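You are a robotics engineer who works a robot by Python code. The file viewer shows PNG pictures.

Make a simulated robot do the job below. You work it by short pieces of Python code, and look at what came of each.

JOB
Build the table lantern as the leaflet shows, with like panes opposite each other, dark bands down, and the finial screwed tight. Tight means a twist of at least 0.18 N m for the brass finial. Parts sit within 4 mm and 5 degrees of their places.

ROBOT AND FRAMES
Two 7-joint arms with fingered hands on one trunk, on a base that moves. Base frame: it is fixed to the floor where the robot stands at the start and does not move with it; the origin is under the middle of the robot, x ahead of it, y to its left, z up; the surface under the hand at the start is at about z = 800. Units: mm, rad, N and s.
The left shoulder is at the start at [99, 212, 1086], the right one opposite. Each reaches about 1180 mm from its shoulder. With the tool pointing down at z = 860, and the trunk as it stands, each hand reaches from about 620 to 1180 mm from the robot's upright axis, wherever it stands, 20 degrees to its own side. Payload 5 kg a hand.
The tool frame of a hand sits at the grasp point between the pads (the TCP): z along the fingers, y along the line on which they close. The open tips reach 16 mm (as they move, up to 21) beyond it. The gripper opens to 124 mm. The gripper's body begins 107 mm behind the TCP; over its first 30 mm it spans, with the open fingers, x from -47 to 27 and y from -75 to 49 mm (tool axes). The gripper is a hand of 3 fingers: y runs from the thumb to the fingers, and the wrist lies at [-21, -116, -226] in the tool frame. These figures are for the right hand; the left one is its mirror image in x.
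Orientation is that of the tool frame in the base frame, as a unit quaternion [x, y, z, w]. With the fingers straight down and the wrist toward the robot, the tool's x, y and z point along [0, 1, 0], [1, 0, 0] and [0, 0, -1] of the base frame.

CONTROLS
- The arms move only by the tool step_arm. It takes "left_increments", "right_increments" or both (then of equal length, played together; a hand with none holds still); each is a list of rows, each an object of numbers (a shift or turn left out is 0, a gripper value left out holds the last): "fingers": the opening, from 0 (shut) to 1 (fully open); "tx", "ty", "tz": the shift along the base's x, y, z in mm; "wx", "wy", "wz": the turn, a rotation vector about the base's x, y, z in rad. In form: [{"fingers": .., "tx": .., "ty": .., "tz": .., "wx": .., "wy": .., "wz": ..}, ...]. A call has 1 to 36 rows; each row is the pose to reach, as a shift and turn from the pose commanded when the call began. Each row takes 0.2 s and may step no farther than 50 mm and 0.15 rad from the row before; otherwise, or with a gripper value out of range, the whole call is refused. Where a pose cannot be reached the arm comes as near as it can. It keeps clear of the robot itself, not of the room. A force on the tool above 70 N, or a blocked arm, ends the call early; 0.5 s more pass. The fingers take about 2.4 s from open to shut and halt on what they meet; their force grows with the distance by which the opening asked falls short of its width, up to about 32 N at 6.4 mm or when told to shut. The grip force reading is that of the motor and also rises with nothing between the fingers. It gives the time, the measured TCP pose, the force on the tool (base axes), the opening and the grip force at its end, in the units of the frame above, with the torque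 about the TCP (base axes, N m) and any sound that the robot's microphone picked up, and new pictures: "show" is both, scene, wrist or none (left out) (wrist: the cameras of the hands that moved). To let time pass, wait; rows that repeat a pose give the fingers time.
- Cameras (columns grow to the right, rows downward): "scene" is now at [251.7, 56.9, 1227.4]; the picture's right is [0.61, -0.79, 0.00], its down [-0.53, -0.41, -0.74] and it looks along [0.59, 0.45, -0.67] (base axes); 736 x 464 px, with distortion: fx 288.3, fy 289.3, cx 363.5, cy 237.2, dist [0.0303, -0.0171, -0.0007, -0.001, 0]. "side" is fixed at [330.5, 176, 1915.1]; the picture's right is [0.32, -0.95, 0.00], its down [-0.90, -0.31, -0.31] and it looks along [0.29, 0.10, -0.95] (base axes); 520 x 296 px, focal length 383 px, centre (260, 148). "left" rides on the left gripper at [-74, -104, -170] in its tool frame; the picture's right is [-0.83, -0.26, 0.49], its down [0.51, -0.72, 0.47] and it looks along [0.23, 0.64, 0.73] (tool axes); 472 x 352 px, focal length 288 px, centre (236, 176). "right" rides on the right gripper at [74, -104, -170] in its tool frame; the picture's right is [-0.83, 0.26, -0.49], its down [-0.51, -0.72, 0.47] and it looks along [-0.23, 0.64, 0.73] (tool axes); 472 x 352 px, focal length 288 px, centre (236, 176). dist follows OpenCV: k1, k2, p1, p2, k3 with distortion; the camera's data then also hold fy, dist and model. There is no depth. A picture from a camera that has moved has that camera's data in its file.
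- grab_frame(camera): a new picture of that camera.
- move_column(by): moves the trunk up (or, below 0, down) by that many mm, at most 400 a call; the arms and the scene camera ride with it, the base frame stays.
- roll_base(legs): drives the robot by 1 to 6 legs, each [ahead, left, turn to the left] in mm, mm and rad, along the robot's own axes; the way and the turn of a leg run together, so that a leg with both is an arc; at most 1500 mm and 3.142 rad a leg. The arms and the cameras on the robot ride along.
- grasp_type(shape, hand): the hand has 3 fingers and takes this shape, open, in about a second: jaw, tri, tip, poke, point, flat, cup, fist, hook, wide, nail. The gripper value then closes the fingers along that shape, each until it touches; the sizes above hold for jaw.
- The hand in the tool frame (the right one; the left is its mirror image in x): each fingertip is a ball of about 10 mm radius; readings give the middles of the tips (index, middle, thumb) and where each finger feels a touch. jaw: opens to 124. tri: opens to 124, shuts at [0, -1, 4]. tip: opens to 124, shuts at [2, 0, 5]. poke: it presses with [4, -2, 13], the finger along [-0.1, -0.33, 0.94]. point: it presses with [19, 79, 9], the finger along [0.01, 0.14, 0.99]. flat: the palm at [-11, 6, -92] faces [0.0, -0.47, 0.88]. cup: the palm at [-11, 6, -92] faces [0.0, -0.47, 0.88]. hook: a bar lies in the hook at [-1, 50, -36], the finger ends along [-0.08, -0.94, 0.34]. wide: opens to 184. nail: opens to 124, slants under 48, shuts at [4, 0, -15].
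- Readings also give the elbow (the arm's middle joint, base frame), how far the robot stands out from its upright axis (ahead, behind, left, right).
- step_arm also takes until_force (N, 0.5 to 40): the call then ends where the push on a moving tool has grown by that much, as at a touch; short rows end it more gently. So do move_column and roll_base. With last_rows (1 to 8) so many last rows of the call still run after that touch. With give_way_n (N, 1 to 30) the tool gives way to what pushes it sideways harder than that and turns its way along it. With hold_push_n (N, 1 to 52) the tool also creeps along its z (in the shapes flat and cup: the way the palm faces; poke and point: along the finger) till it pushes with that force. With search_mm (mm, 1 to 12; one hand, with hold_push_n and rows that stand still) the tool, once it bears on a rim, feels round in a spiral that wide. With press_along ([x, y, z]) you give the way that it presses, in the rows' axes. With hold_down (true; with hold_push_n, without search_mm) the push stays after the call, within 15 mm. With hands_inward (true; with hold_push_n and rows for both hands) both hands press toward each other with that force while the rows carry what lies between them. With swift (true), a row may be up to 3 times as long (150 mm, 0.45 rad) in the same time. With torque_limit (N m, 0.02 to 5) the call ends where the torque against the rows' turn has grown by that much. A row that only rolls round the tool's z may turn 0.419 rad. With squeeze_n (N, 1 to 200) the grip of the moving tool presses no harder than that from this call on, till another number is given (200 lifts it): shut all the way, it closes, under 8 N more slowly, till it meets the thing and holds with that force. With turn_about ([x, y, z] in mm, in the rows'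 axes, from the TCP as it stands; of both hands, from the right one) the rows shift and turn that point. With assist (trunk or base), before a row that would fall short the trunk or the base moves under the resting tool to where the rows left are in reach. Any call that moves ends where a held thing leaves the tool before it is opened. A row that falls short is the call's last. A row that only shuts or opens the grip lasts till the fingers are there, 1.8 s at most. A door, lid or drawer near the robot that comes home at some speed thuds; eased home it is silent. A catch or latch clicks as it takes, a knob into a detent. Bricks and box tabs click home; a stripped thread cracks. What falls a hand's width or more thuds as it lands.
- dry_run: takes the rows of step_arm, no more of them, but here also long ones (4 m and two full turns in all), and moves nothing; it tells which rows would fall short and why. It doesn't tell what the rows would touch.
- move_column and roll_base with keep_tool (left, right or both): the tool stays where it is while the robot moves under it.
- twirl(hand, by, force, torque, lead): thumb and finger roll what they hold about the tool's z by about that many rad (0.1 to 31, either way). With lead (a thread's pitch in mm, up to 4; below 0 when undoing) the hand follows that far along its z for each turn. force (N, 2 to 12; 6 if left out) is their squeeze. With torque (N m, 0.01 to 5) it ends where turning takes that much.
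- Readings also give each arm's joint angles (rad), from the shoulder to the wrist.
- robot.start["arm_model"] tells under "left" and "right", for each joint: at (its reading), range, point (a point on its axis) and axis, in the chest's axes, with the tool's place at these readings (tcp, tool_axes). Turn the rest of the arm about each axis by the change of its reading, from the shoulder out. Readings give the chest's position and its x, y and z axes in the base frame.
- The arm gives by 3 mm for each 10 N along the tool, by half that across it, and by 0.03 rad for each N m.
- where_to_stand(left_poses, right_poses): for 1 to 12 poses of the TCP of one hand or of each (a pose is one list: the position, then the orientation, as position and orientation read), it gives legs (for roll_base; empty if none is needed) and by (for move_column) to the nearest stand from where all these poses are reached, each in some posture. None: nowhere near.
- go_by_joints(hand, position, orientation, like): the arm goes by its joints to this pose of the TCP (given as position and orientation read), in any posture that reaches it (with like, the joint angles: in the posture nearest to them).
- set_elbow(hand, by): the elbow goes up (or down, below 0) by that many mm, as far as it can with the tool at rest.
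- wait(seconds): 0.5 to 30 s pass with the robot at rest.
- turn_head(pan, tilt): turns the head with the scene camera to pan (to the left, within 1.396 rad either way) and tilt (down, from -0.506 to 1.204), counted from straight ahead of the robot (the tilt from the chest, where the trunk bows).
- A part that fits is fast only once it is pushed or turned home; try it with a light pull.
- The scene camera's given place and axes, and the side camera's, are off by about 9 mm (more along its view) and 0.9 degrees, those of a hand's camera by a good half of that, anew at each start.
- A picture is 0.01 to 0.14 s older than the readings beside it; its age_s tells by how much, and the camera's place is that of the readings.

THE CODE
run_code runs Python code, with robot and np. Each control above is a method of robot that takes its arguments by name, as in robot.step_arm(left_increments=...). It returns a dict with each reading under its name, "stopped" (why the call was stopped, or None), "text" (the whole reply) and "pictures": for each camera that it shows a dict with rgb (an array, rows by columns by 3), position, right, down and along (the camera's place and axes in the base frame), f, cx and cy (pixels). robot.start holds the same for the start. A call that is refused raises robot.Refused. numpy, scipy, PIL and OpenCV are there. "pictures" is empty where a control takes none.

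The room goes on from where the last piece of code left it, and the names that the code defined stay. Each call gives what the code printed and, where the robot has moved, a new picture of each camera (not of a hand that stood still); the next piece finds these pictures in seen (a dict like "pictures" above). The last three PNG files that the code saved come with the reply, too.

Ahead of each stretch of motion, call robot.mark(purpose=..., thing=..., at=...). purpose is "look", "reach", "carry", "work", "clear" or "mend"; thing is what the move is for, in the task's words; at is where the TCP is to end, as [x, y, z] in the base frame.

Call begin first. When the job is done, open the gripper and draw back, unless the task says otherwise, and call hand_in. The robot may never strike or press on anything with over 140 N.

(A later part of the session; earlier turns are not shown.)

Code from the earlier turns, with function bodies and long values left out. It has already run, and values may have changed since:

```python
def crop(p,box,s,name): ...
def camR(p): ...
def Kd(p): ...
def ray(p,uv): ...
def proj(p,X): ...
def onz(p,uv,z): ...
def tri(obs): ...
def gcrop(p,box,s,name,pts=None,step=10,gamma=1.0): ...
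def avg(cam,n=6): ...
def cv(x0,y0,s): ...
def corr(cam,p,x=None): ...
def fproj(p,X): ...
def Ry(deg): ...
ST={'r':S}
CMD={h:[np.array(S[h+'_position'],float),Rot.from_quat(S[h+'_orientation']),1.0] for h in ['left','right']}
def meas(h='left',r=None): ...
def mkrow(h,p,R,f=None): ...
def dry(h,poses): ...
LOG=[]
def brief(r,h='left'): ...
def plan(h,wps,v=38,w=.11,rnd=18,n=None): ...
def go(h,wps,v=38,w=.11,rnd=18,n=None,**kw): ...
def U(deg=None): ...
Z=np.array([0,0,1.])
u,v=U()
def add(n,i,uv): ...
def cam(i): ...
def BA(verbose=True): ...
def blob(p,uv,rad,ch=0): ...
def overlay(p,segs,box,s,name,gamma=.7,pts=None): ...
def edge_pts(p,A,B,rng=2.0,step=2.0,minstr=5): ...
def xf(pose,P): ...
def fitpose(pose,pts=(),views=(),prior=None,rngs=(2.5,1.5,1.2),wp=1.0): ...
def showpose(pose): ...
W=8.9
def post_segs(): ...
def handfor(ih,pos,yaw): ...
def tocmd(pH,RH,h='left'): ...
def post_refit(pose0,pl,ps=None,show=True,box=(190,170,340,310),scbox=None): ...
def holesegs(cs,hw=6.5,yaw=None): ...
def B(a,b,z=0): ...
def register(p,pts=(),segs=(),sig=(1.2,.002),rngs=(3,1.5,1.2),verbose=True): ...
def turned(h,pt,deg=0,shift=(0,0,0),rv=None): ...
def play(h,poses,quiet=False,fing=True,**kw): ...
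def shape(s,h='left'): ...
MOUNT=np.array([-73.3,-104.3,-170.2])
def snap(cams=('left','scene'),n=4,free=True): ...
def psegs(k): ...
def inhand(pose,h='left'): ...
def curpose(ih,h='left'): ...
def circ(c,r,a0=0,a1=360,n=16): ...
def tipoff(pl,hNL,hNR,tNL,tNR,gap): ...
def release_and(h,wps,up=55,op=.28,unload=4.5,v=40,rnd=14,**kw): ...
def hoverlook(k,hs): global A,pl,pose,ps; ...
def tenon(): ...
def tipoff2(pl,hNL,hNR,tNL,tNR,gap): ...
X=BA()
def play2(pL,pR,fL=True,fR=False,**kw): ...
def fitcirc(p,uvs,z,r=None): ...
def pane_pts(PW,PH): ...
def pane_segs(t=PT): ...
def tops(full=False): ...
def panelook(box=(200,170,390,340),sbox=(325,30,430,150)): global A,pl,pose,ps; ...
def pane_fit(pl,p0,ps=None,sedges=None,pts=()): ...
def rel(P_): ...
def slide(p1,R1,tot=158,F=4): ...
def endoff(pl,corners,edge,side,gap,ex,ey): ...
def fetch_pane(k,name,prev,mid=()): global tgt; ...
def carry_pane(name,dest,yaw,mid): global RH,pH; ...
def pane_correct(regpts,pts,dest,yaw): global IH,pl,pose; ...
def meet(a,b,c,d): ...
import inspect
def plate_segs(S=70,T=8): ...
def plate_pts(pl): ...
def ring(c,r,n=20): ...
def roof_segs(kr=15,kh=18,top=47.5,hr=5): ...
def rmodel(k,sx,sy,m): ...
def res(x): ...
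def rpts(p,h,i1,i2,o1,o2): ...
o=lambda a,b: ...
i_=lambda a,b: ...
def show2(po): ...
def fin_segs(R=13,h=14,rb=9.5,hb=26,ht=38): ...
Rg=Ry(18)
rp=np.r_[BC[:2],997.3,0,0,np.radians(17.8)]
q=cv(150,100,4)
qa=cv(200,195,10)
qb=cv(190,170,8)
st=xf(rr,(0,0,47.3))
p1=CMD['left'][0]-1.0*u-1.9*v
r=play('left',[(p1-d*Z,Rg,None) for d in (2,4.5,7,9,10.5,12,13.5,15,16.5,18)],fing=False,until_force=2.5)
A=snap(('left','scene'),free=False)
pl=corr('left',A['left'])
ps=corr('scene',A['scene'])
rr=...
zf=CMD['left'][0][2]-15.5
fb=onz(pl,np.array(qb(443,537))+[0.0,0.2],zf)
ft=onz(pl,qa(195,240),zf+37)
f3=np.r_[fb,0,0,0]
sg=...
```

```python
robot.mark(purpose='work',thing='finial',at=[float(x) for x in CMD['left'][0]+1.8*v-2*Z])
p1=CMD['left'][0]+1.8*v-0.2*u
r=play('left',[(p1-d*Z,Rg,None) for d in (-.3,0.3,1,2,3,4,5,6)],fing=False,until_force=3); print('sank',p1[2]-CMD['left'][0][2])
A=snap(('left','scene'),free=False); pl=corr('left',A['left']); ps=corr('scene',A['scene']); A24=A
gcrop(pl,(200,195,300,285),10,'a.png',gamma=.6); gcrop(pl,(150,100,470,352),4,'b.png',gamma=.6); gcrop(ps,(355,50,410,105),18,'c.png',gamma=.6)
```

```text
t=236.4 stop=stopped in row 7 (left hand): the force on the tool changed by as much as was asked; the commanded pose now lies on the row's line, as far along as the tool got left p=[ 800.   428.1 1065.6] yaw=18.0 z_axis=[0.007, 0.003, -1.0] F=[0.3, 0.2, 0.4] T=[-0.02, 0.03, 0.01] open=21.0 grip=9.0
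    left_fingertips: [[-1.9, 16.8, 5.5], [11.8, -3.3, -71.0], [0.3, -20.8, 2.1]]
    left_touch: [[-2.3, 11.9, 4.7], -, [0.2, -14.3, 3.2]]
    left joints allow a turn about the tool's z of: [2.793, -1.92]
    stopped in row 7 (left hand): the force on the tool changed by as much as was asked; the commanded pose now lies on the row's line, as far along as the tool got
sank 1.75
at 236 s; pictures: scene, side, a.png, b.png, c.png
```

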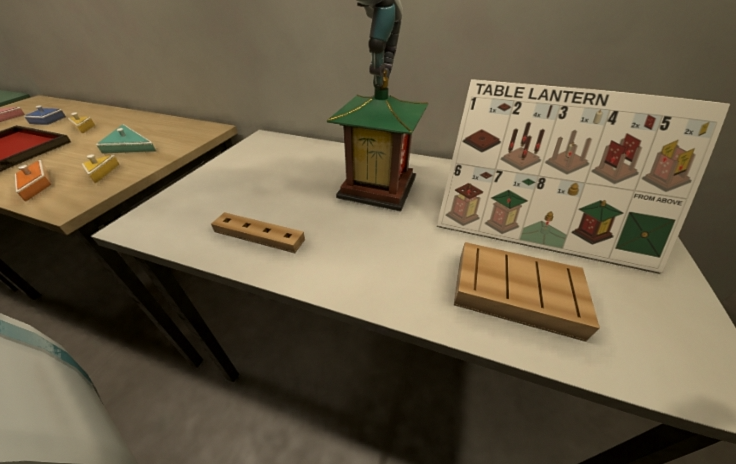

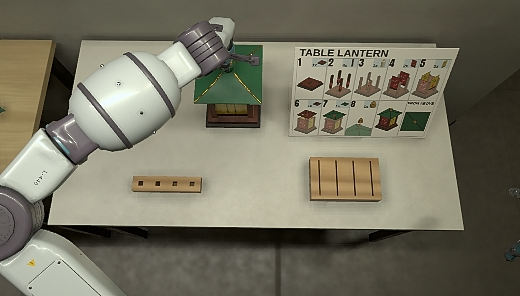

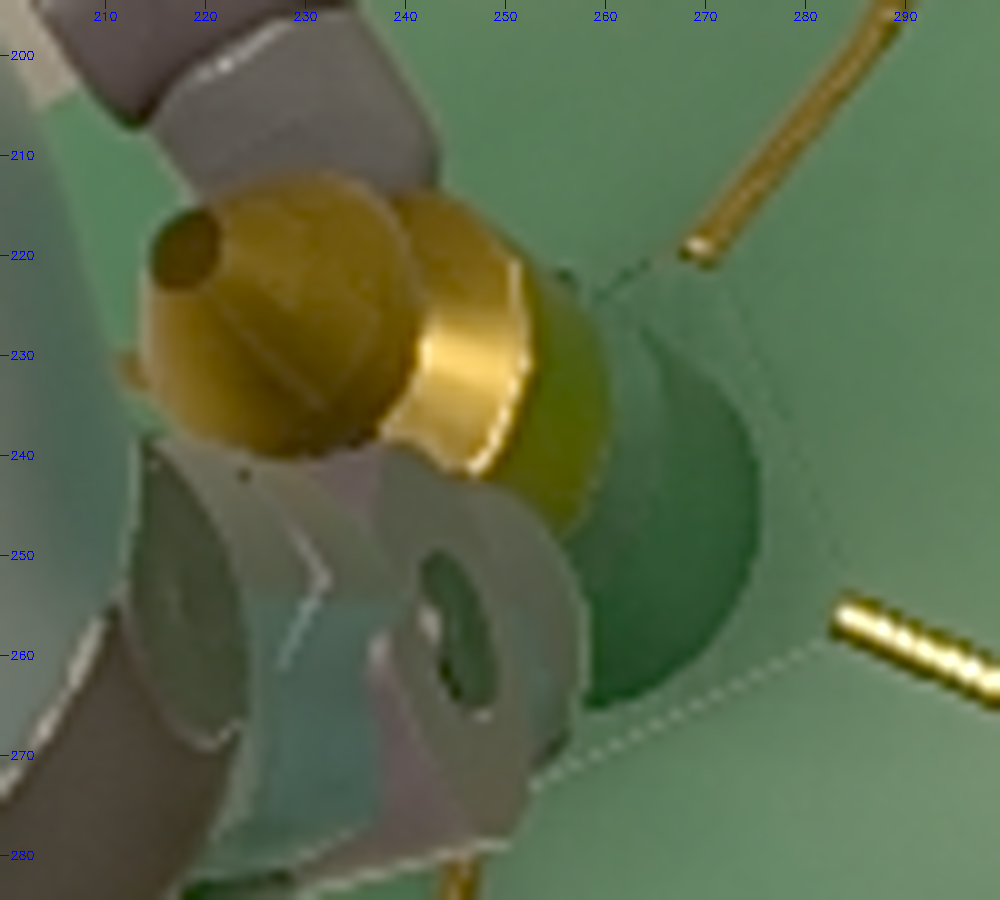

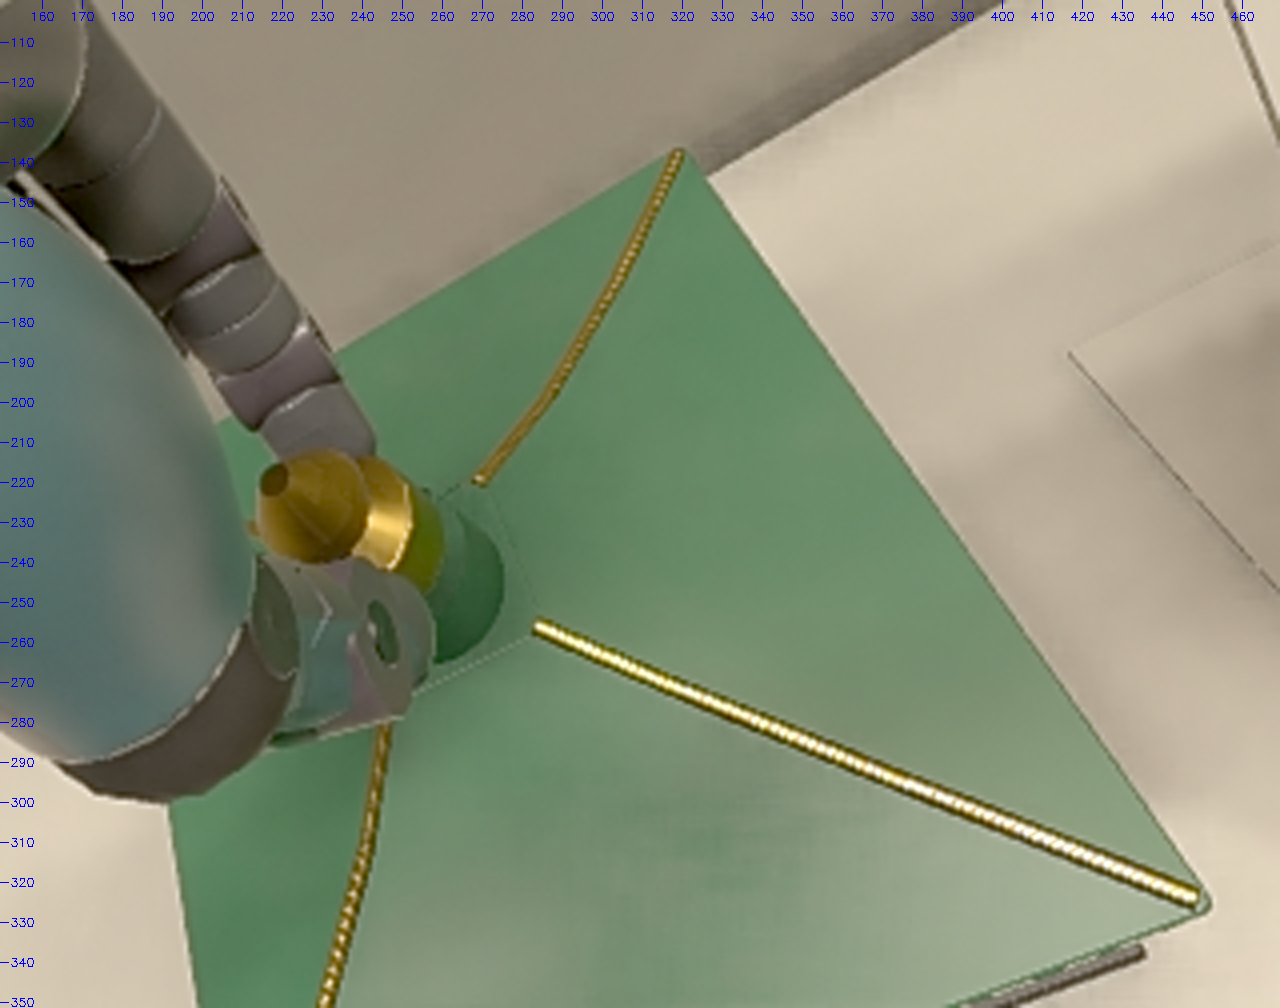

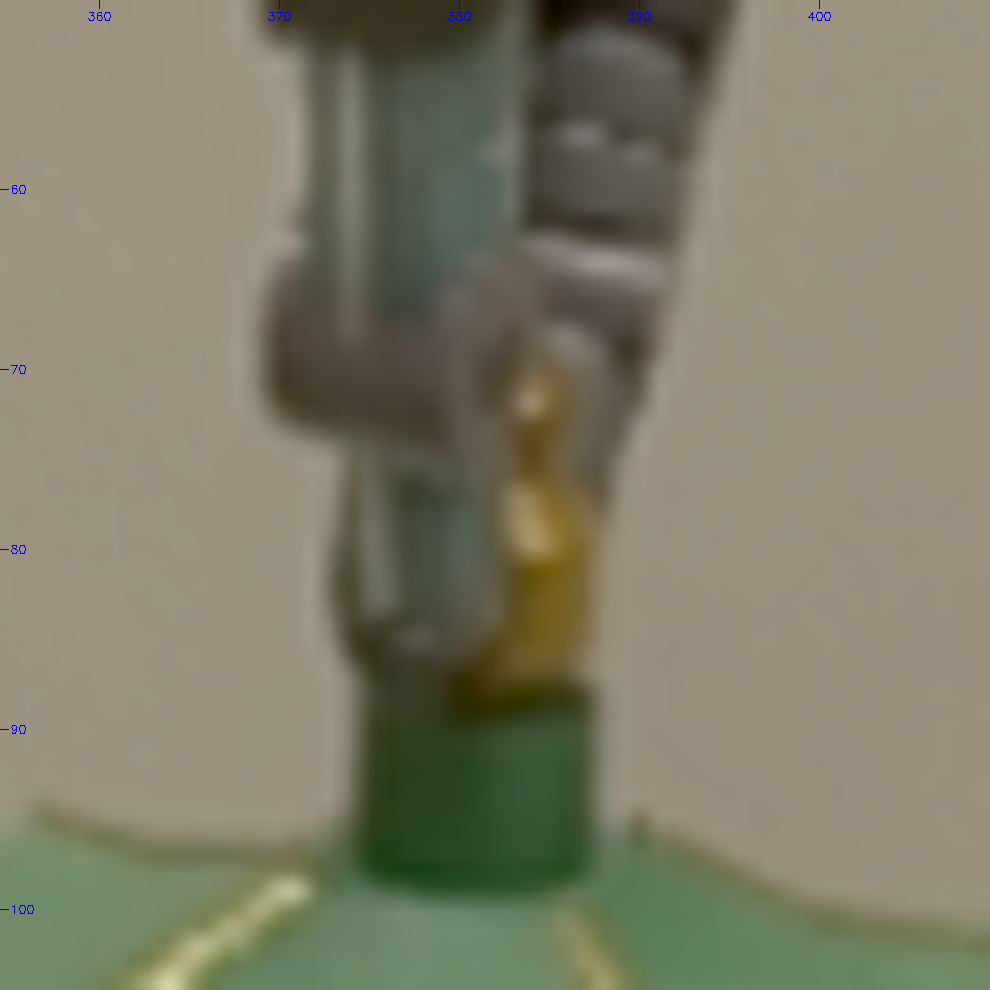

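```python
rr=fitpose(rr,[(pl,i_(1,-1),qa(700,248)),(pl,i_(-1,-1),qa(846,615)),(pl,o(1,-1),q(679,155)),(pl,o(-1,-1),q(1193,898))],prior=lambda x:np.r_[x[3:5]*300]); show2(rr)
zf=CMD['left'][0][2]-15.5
fb=onz(pl,np.array(qb(443,537))+[0.0,0.2],zf); ft=onz(pl,qa(187,248),zf+37)
print('finial bottom',rel(fb),'tip',rel(ft)); print(CMD['left'][0], meas()[0])
print(robot.twirl.__doc__)
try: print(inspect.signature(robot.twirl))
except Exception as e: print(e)
```

```text
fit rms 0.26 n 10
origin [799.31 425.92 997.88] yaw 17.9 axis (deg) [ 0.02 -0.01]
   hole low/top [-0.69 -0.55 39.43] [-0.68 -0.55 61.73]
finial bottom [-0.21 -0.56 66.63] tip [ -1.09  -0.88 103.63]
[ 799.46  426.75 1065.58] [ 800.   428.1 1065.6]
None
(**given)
at 236 s; pictures: none, as the robot has not moved
```

```python
robot.mark(purpose='work',thing='finial',at=[float(x) for x in CMD['left'][0]-5*Z])
r=robot.twirl(hand='left',by=6.3,force=7,torque=0.24,lead=1.25); ST['r']=r; LOG.append(r); print(r['text'])
A=snap(('left','scene'),free=False); pl=corr('left',A['left']); ps=corr('scene',A['scene']); A25=A
gcrop(pl,(200,195,300,285),10,'a.png',gamma=.6); gcrop(pl,(150,100,470,352),4,'b.png',gamma=.6); gcrop(ps,(355,50,410,105),18,'c.png',gamma=.6)
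```

```text
t: 258.8
left_position: [797.9, 427.6, 1063.8]
left_orientation: [0.588, 0.809, 0.003, 0.002]
left_ft_force: [-0.1, -0.3, -0.4]
left_ft_torque: [0.0, 0.01, 0.0]
left_opening: 27.7
left_grasp_force: 0.2
left_shape: tip
left_fingertips: [[-3.4, 22.0, 5.4], [12.8, -4.0, -61.8], [1.3, -24.7, 2.5]]
left_joint angles: [0.03, 2.149, 0.696, 1.742, 1.506, -1.089, 0.974]
left_elbow: [277.7, 599.2, 1302.1]
right_position: [619.3, -317.4, 1061.2]
right_orientation: [0.707, 0.707, 0.0, 0.001]
right_ft_force: [-0.2, 0.3, 0.1]
right_ft_torque: [0.01, 0.03, 0.0]
right_opening: 123.8
right_grasp_force: 0.0
right_shape: jaw
right_fingertips: [[9.4, 70.7, 4.4], [-15.4, 72.4, 4.7], [0.7, -71.7, 2.0]]
right_joint angles: [2.093, 1.269, -0.934, 2.232, 1.351, -1.623, 0.888]
right_elbow: [270.1, -660.3, 1089.3]
trunk travel left (down, up): [-276.0, 287.0]
robot x, y, heading: [1.3, -1.2, 0.004]
stands out: [857.0, 297.0, 694.0, 749.0]
chest position: [81.2, 1.3, 1098.1]
chest axes: [[0.8079, 0.0, -0.5894], [0.0, 1.0, 0.0], [0.5894, 0.0, 0.8079]]
head pan, tilt: [0.656, 0.73]
fingers rolled: 6.266
strokes: 11
at 259 s; pictures: scene, left, side, a.png, b.png, c.png
```

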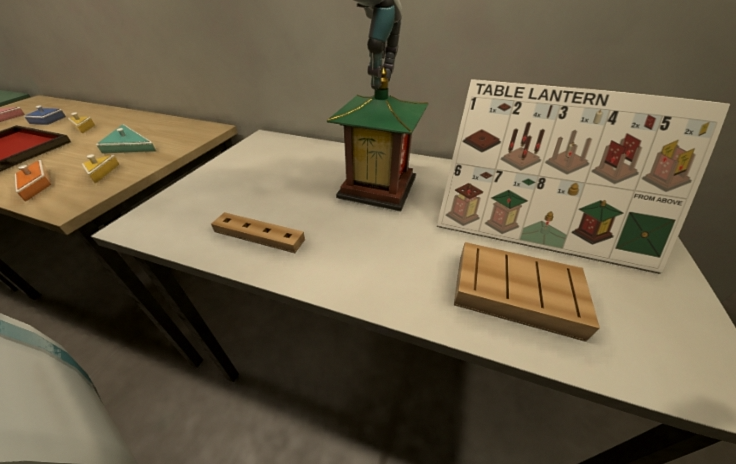

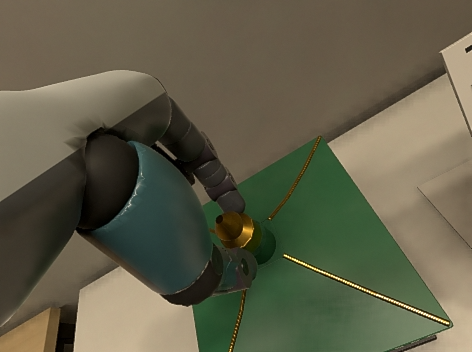

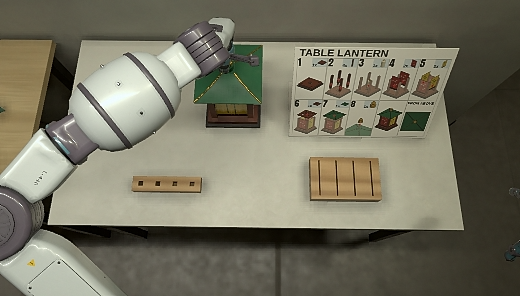

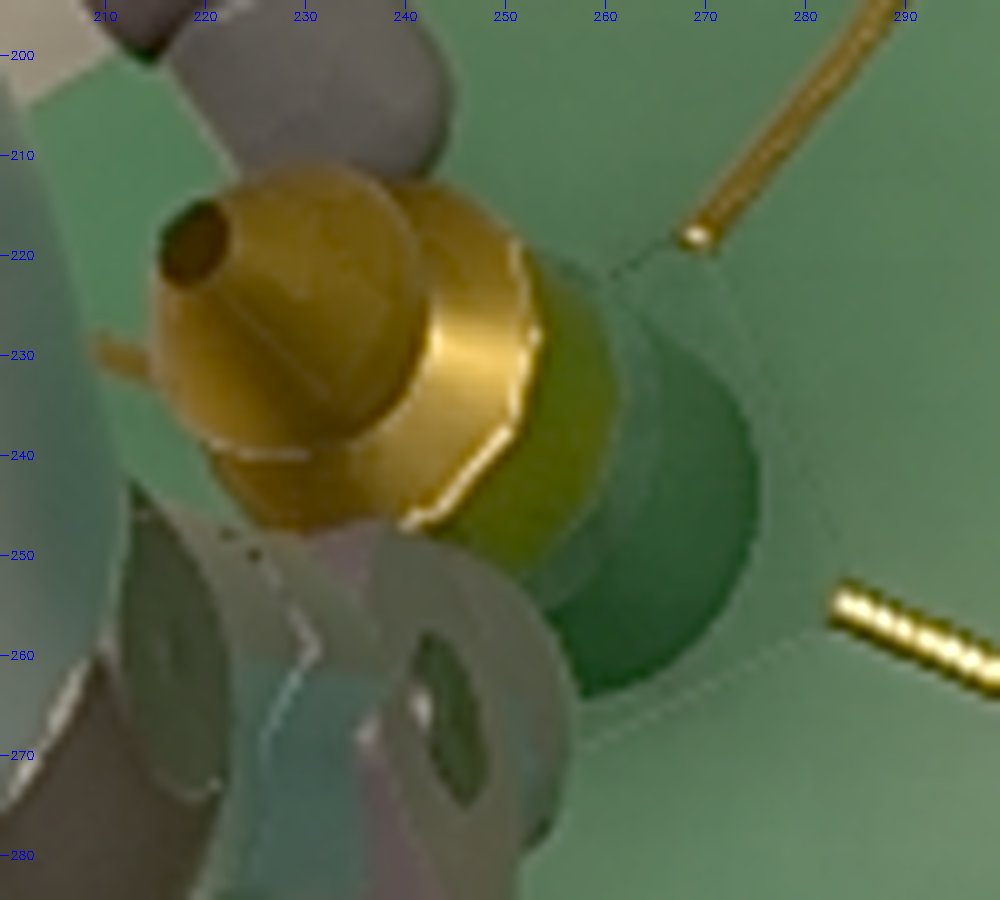

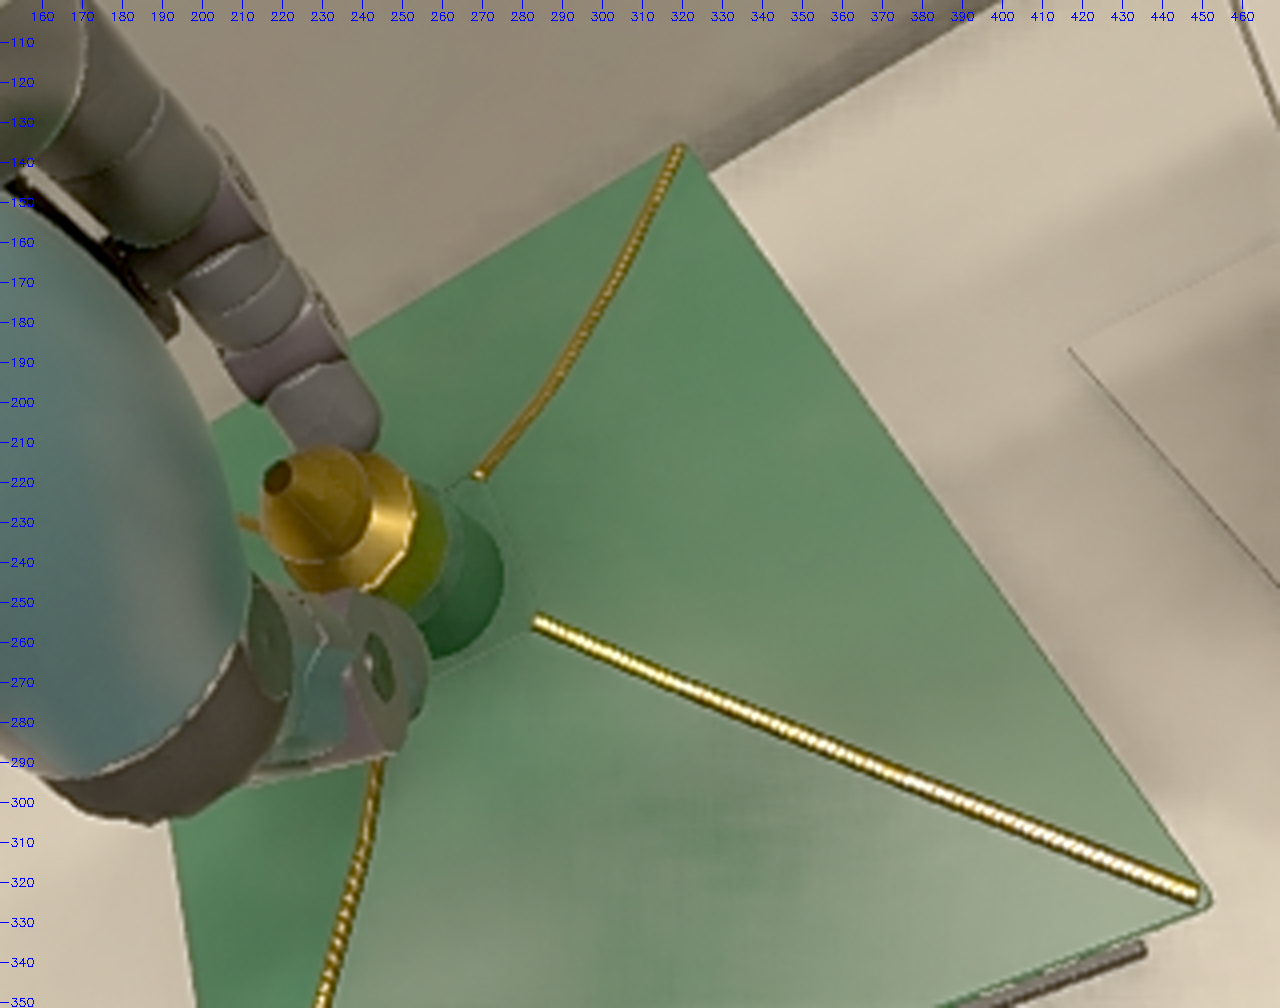

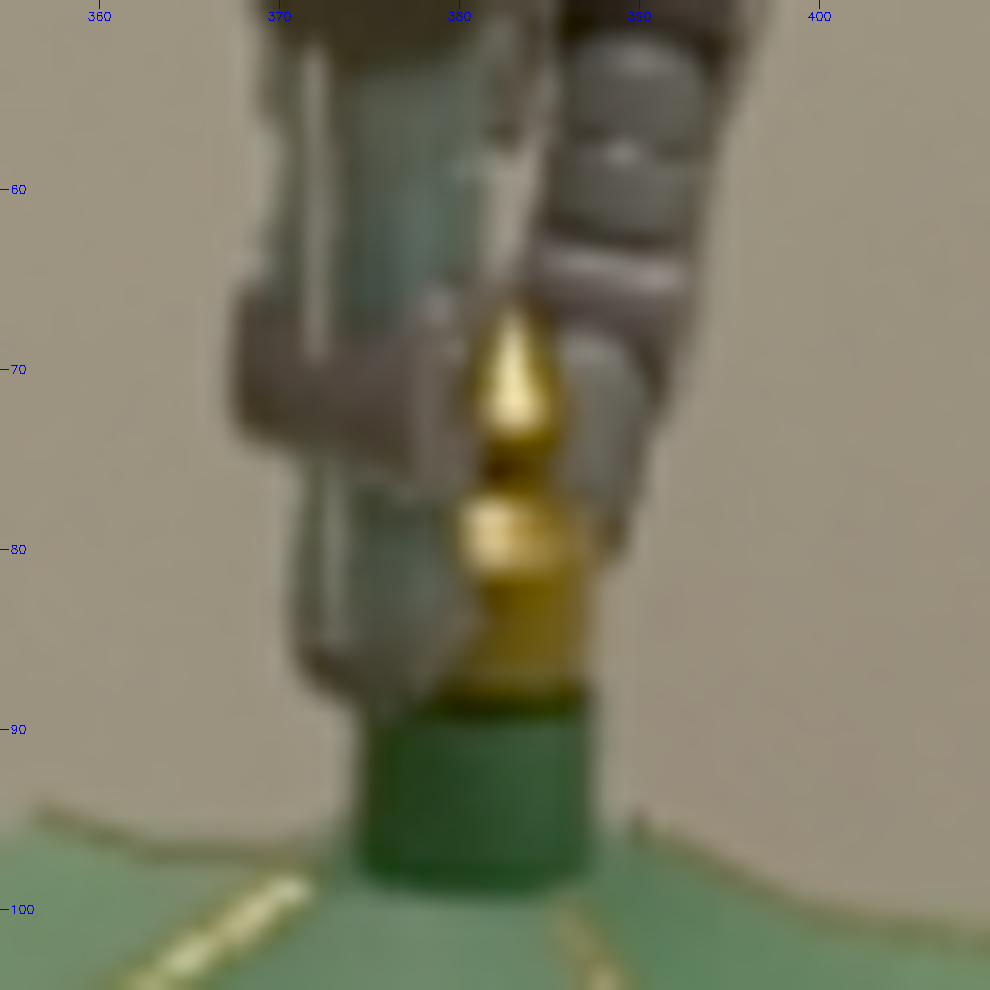

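```python
r=robot.twirl(hand='left',by=18,force=7,torque=0.24,lead=1.5); ST['r']=r; LOG.append(r)
print('\n'.join(l for l in r['text'].split('\n') if not l.startswith('right')), r['stopped'])
A=snap(('left','scene'),free=False); pl=corr('left',A['left']); ps=corr('scene',A['scene']); A26=A
gcrop(pl,(200,195,300,285),10,'a.png',gamma=.6); gcrop(pl,(150,100,470,352),4,'b.png',gamma=.6); gcrop(ps,(355,50,410,105),18,'c.png',gamma=.6)
```

```text
t: 318.2
left_position: [798.6, 427.7, 1062.7]
left_orientation: [0.588, 0.809, 0.003, 0.002]
left_ft_force: [0.0, -0.4, 0.5]
left_mean force: [0.14, 0.17, 0.11]
left_ft_torque: [0.04, 0.01, 0.01]
left_opening: 30.6
left_grasp_force: 0.1
left_shape: tip
left_fingertips: [[-2.8, 24.7, 4.9], [12.5, -4.1, -61.7], [1.8, -27.5, 3.7]]
left_joint angles: [0.028, 2.149, 0.695, 1.744, 1.504, -1.087, 0.976]
left_elbow: [277.7, 599.2, 1302.1]
trunk travel left (down, up): [-276.0, 287.0]
robot x, y, heading: [1.3, -1.2, 0.004]
stands out: [859.0, 297.0, 695.0, 749.0]
chest position: [81.2, 1.3, 1098.1]
chest axes: [[0.8078, 0.0, -0.5894], [0.0, 1.0, 0.0], [0.5894, 0.0, 0.8078]]
head pan, tilt: [0.656, 0.73]
fingers rolled: 17.959
strokes: 29 None
at 318 s; pictures: scene, side, a.png, b.png, c.png
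```

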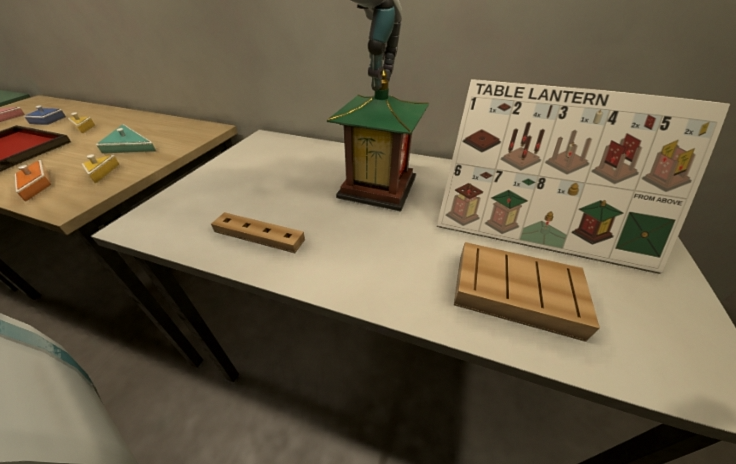

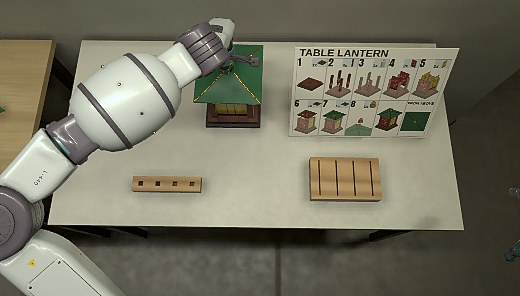

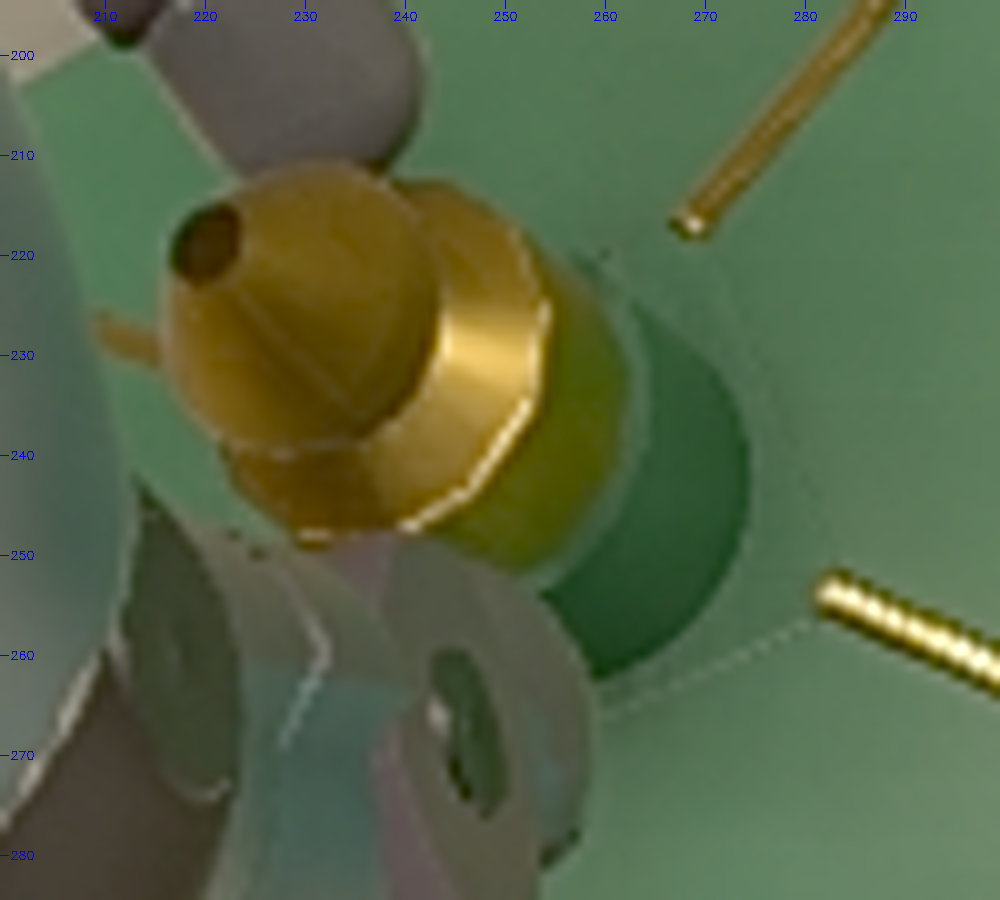

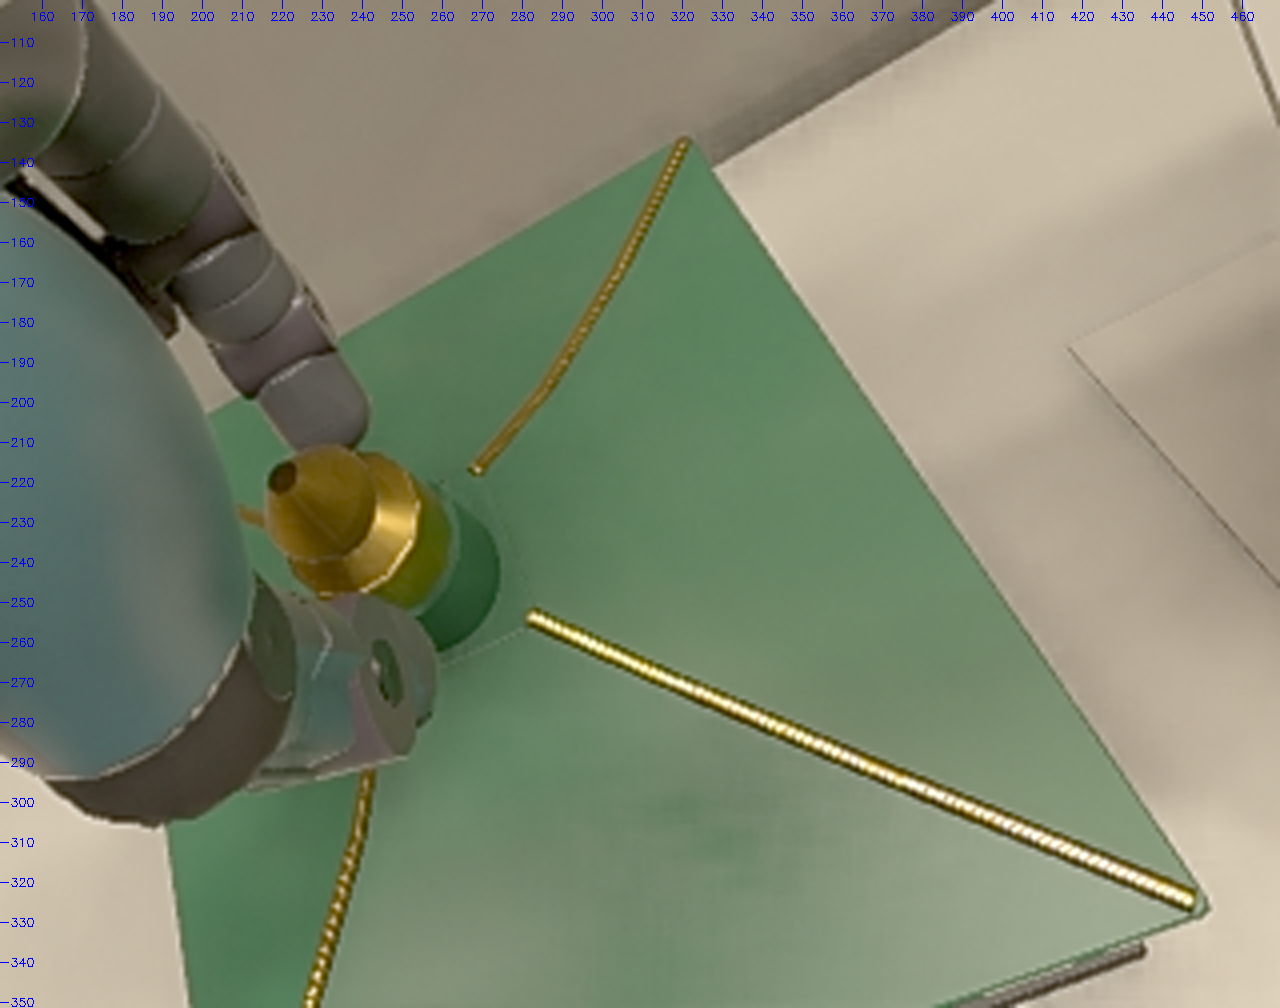

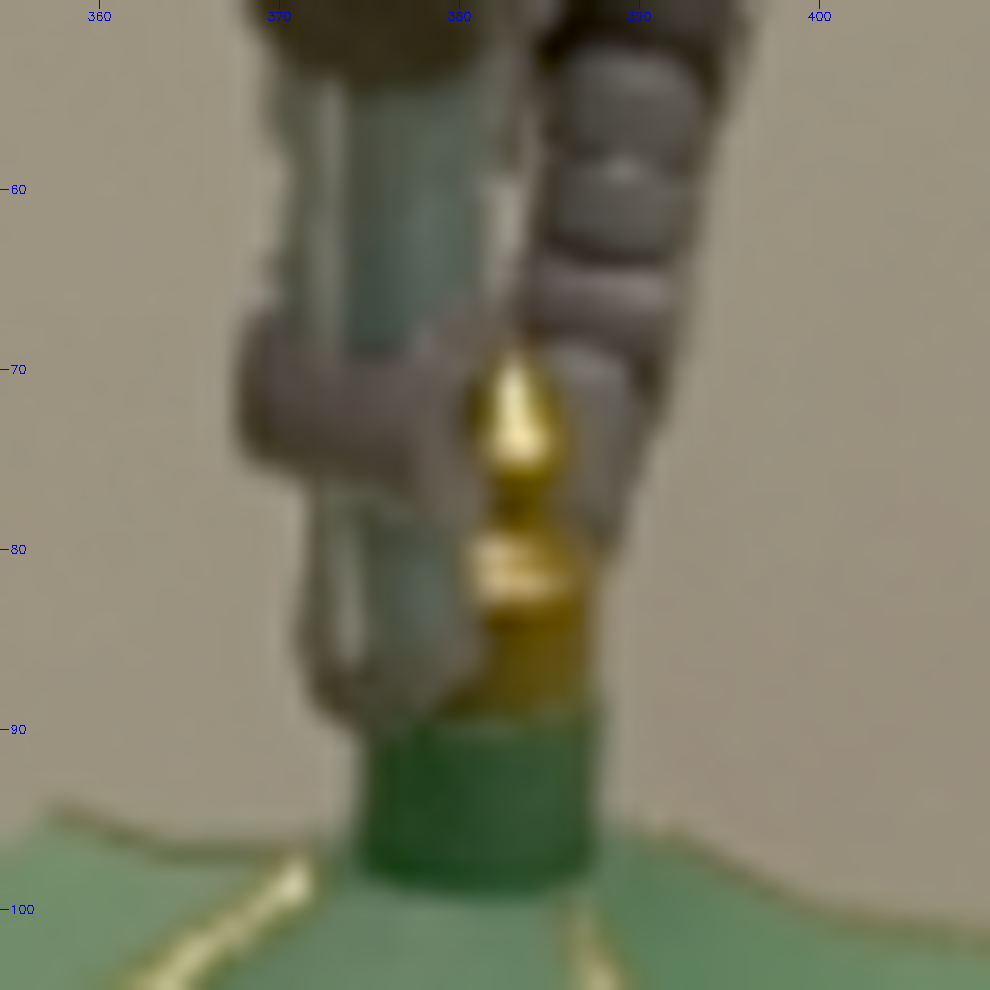

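```python
print(r.keys())
pl=corr('left',A['left'])
rr2=fitpose(rr,[(pl,i_(1,-1),qa(692,224)),(pl,i_(-1,-1),qa(828,593)),(pl,o(1,-1),q(684,143)),(pl,o(-1,-1),q(1189,900))],prior=lambda x:np.r_[x[3:5]*300]); show2(rr2)
pT,RT=meas(); camT=A['left']['position']-RT.apply(MOUNT)
print('knob top in tool',RT.inv().apply(xf(rr2,(0,0,47.3))-camT))
zs=np.arange(-3,6,.1); e=[np.linalg.norm(proj(pl,xf(rr2,(0,0,47.3+37+z)))-qa(207,243)) for z in zs]; print('gap',zs[np.argmin(e)],min(e))
pd=corr('side',avg('side')); gcrop(pd,(180,25,290,135),9,'c.png',gamma=.6)
overlay(pd,[(X['cNL'],X['cNR']),(X['cNR'],X['cFR'])]+[(xf(rr2,a),xf(rr2,b)) for a,b in roof_segs()[:4]],(180,25,290,135),9,'c.png',gamma=.6)
overlay(ps,[(X['cNL'],X['cNR']),(X['cNR'],X['cFR'])]+[(B(a,b,0),B(a,b,150)) for a,b in [(-55-W,55+W),(-55-W,-55-W),(55+W,-55-W)]],(320,80,440,215),8,'b.png',gamma=.6)
```

```text
dict_keys(['stopped', 'text', 't', 'left_position', 'left_orientation', 'left_ft_force', 'left_mean force', 'left_ft_torque', 'left_opening', 'left_grasp_force', 'left_shape', 'left_fingertips', 'left_joint angles', 'left_elbow', 'right_position', 'right_orientation', 'right_ft_force', 'right_mean force', 'right_ft_torque', 'right_opening', 'right_grasp_force', 'right_shape', 'right_fingertips', 'right_joint angles', 'right_elbow', 'trunk travel left (down, up)', 'robot x, y, heading', 'stands out', 'chest position', 'chest axes', 'head pan, tilt', 'fingers rolled', 'strokes', 'pictures'])
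fit rms 0.12 n 10
origin [799.14 425.65 997.93] yaw 16.8 axis (deg) [ 0.01 -0.  ]
   hole low/top [-0.94 -0.75 39.48] [-0.94 -0.76 61.78]
knob top in tool [-2.21 -0.71 17.86]
gap -0.699999999999998 0.1928770115565457
at 318 s; pictures: c.png, b.png
```

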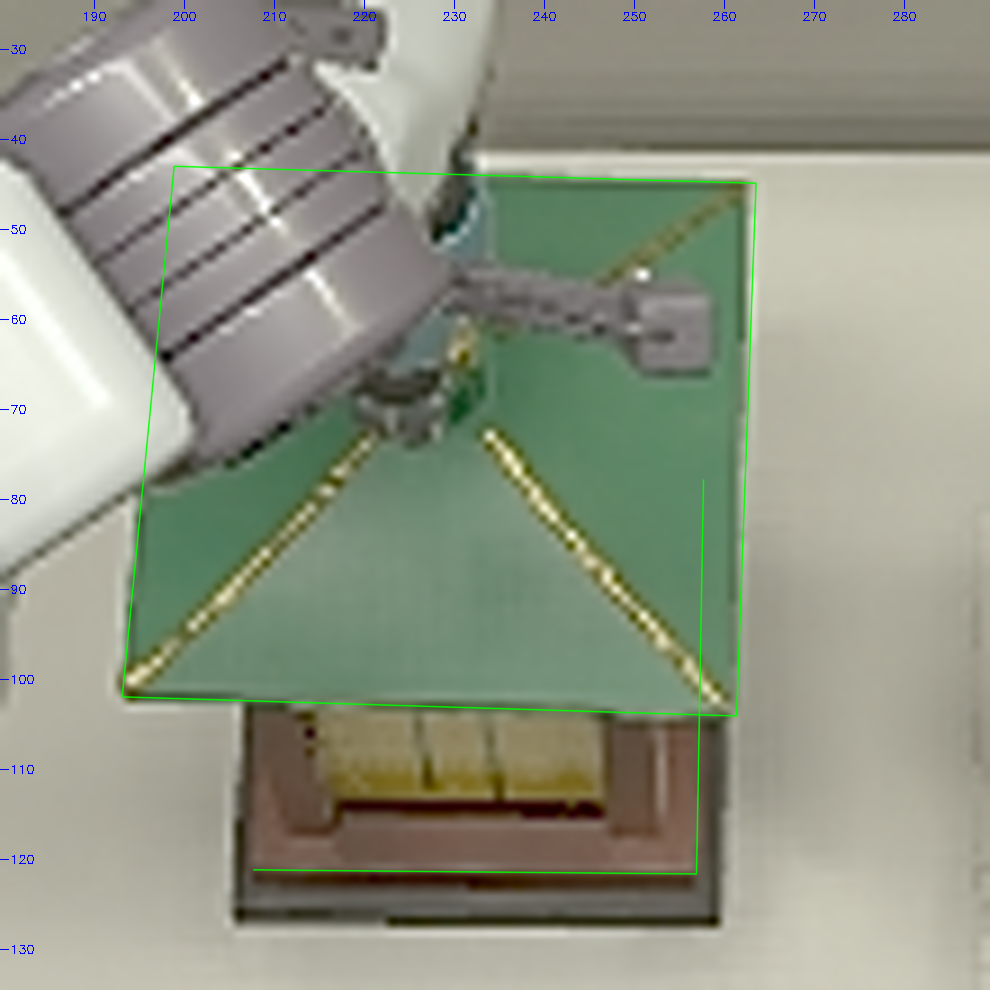

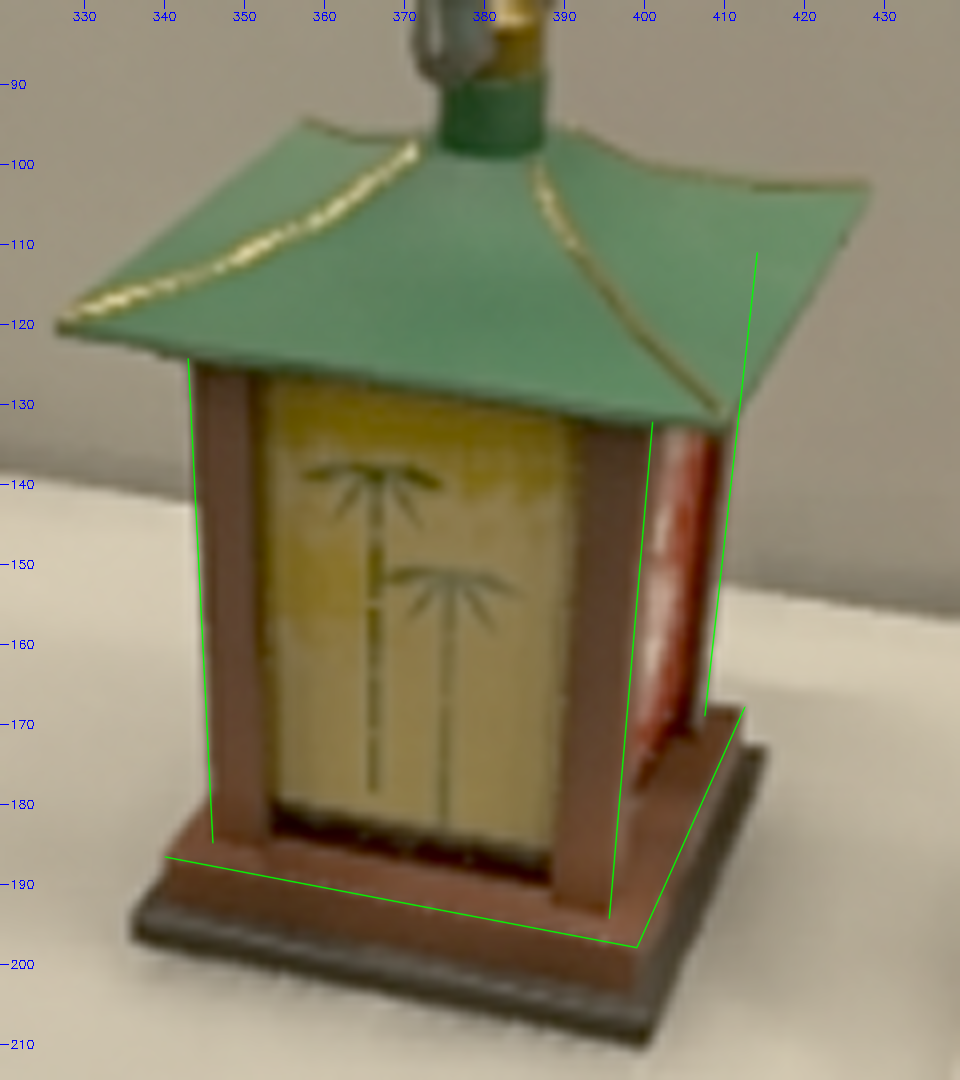

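```python
pT,RT=meas(); CMD['left'][0]=pT.copy(); CMD['left'][1]=Rg
axp=pT+Rg.apply([-2.2,-0.9,0])
p1=pT+Rg.apply([-0.8,0,3.6])
robot.mark(purpose='work',thing='finial',at=[float(x) for x in p1])
r=play('left',[(p1,Rg,.25)],quiet=True)
r=play('left',[(p1,Rg,0.)],squeeze_n=22)
A=snap(('left',),free=False); gcrop(A['left'],(200,195,300,285),10,'a.png',gamma=.6)
poses=[turned('left',axp,deg=-np.degrees(.04*k))+(None,) for k in range(1,26)]
r=play('left',poses,fing=False,torque_limit=0.25)
A=snap(('left','scene','side'),free=False); pl=corr('left',A['left']); ps=corr('scene',A['scene']); A27=A
gcrop(pl,(200,195,300,285),10,'b.png',gamma=.6); gcrop(A['side'],(180,25,290,135),9,'c.png',gamma=.6)
```

```text
t=320.2 stop=None left p=[ 799.7  426.  1059.5] yaw=18.0 z_axis=[0.005, 0.004, -1.0] F=[-0.1, -0.3, 0.0] T=[0.01, -0.05, 0.04] open=19.9 grip=22.2
    left_mean force: [0.31, 0.34, 0.04]
    left_fingertips: [[-1.4, 18.8, 5.0], [12.4, -3.9, -63.1], [-0.3, -20.7, 2.9]]
    left_touch: [[-0.8, 12.0, 4.3], -, [-0.6, -12.8, 3.5]]
    right_mean force: [-0.04, 0.15, -0.23]
    left joints allow a turn about the tool's z of: [2.793, -1.92]
t=323.8 stop=stopped in row 10 (left hand): the torque grew by the amount asked; the commanded pose is now the measured one left p=[ 799.9  427.1 1059.4] yaw=-1.0 z_axis=[0.003, 0.006, -1.0] F=[0.7, 1.3, 0.4] T=[0.01, -0.07, 0.25] open=19.6 grip=21.5
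    left_fingertips: [[-2.2, 19.2, 4.7], [12.4, -0.6, -71.9], [-2.9, -21.6, 3.0]]
    left_touch: [[-4.1, 12.4, 4.8], -, [-1.5, -14.2, 3.1]]
    left joints allow a turn about the tool's z of: [2.443, -2.269]
    stopped in row 10 (left hand): the torque grew by the amount asked; the commanded pose is now the measured one
at 324 s; pictures: scene, left, side, a.png, b.png, c.png
```

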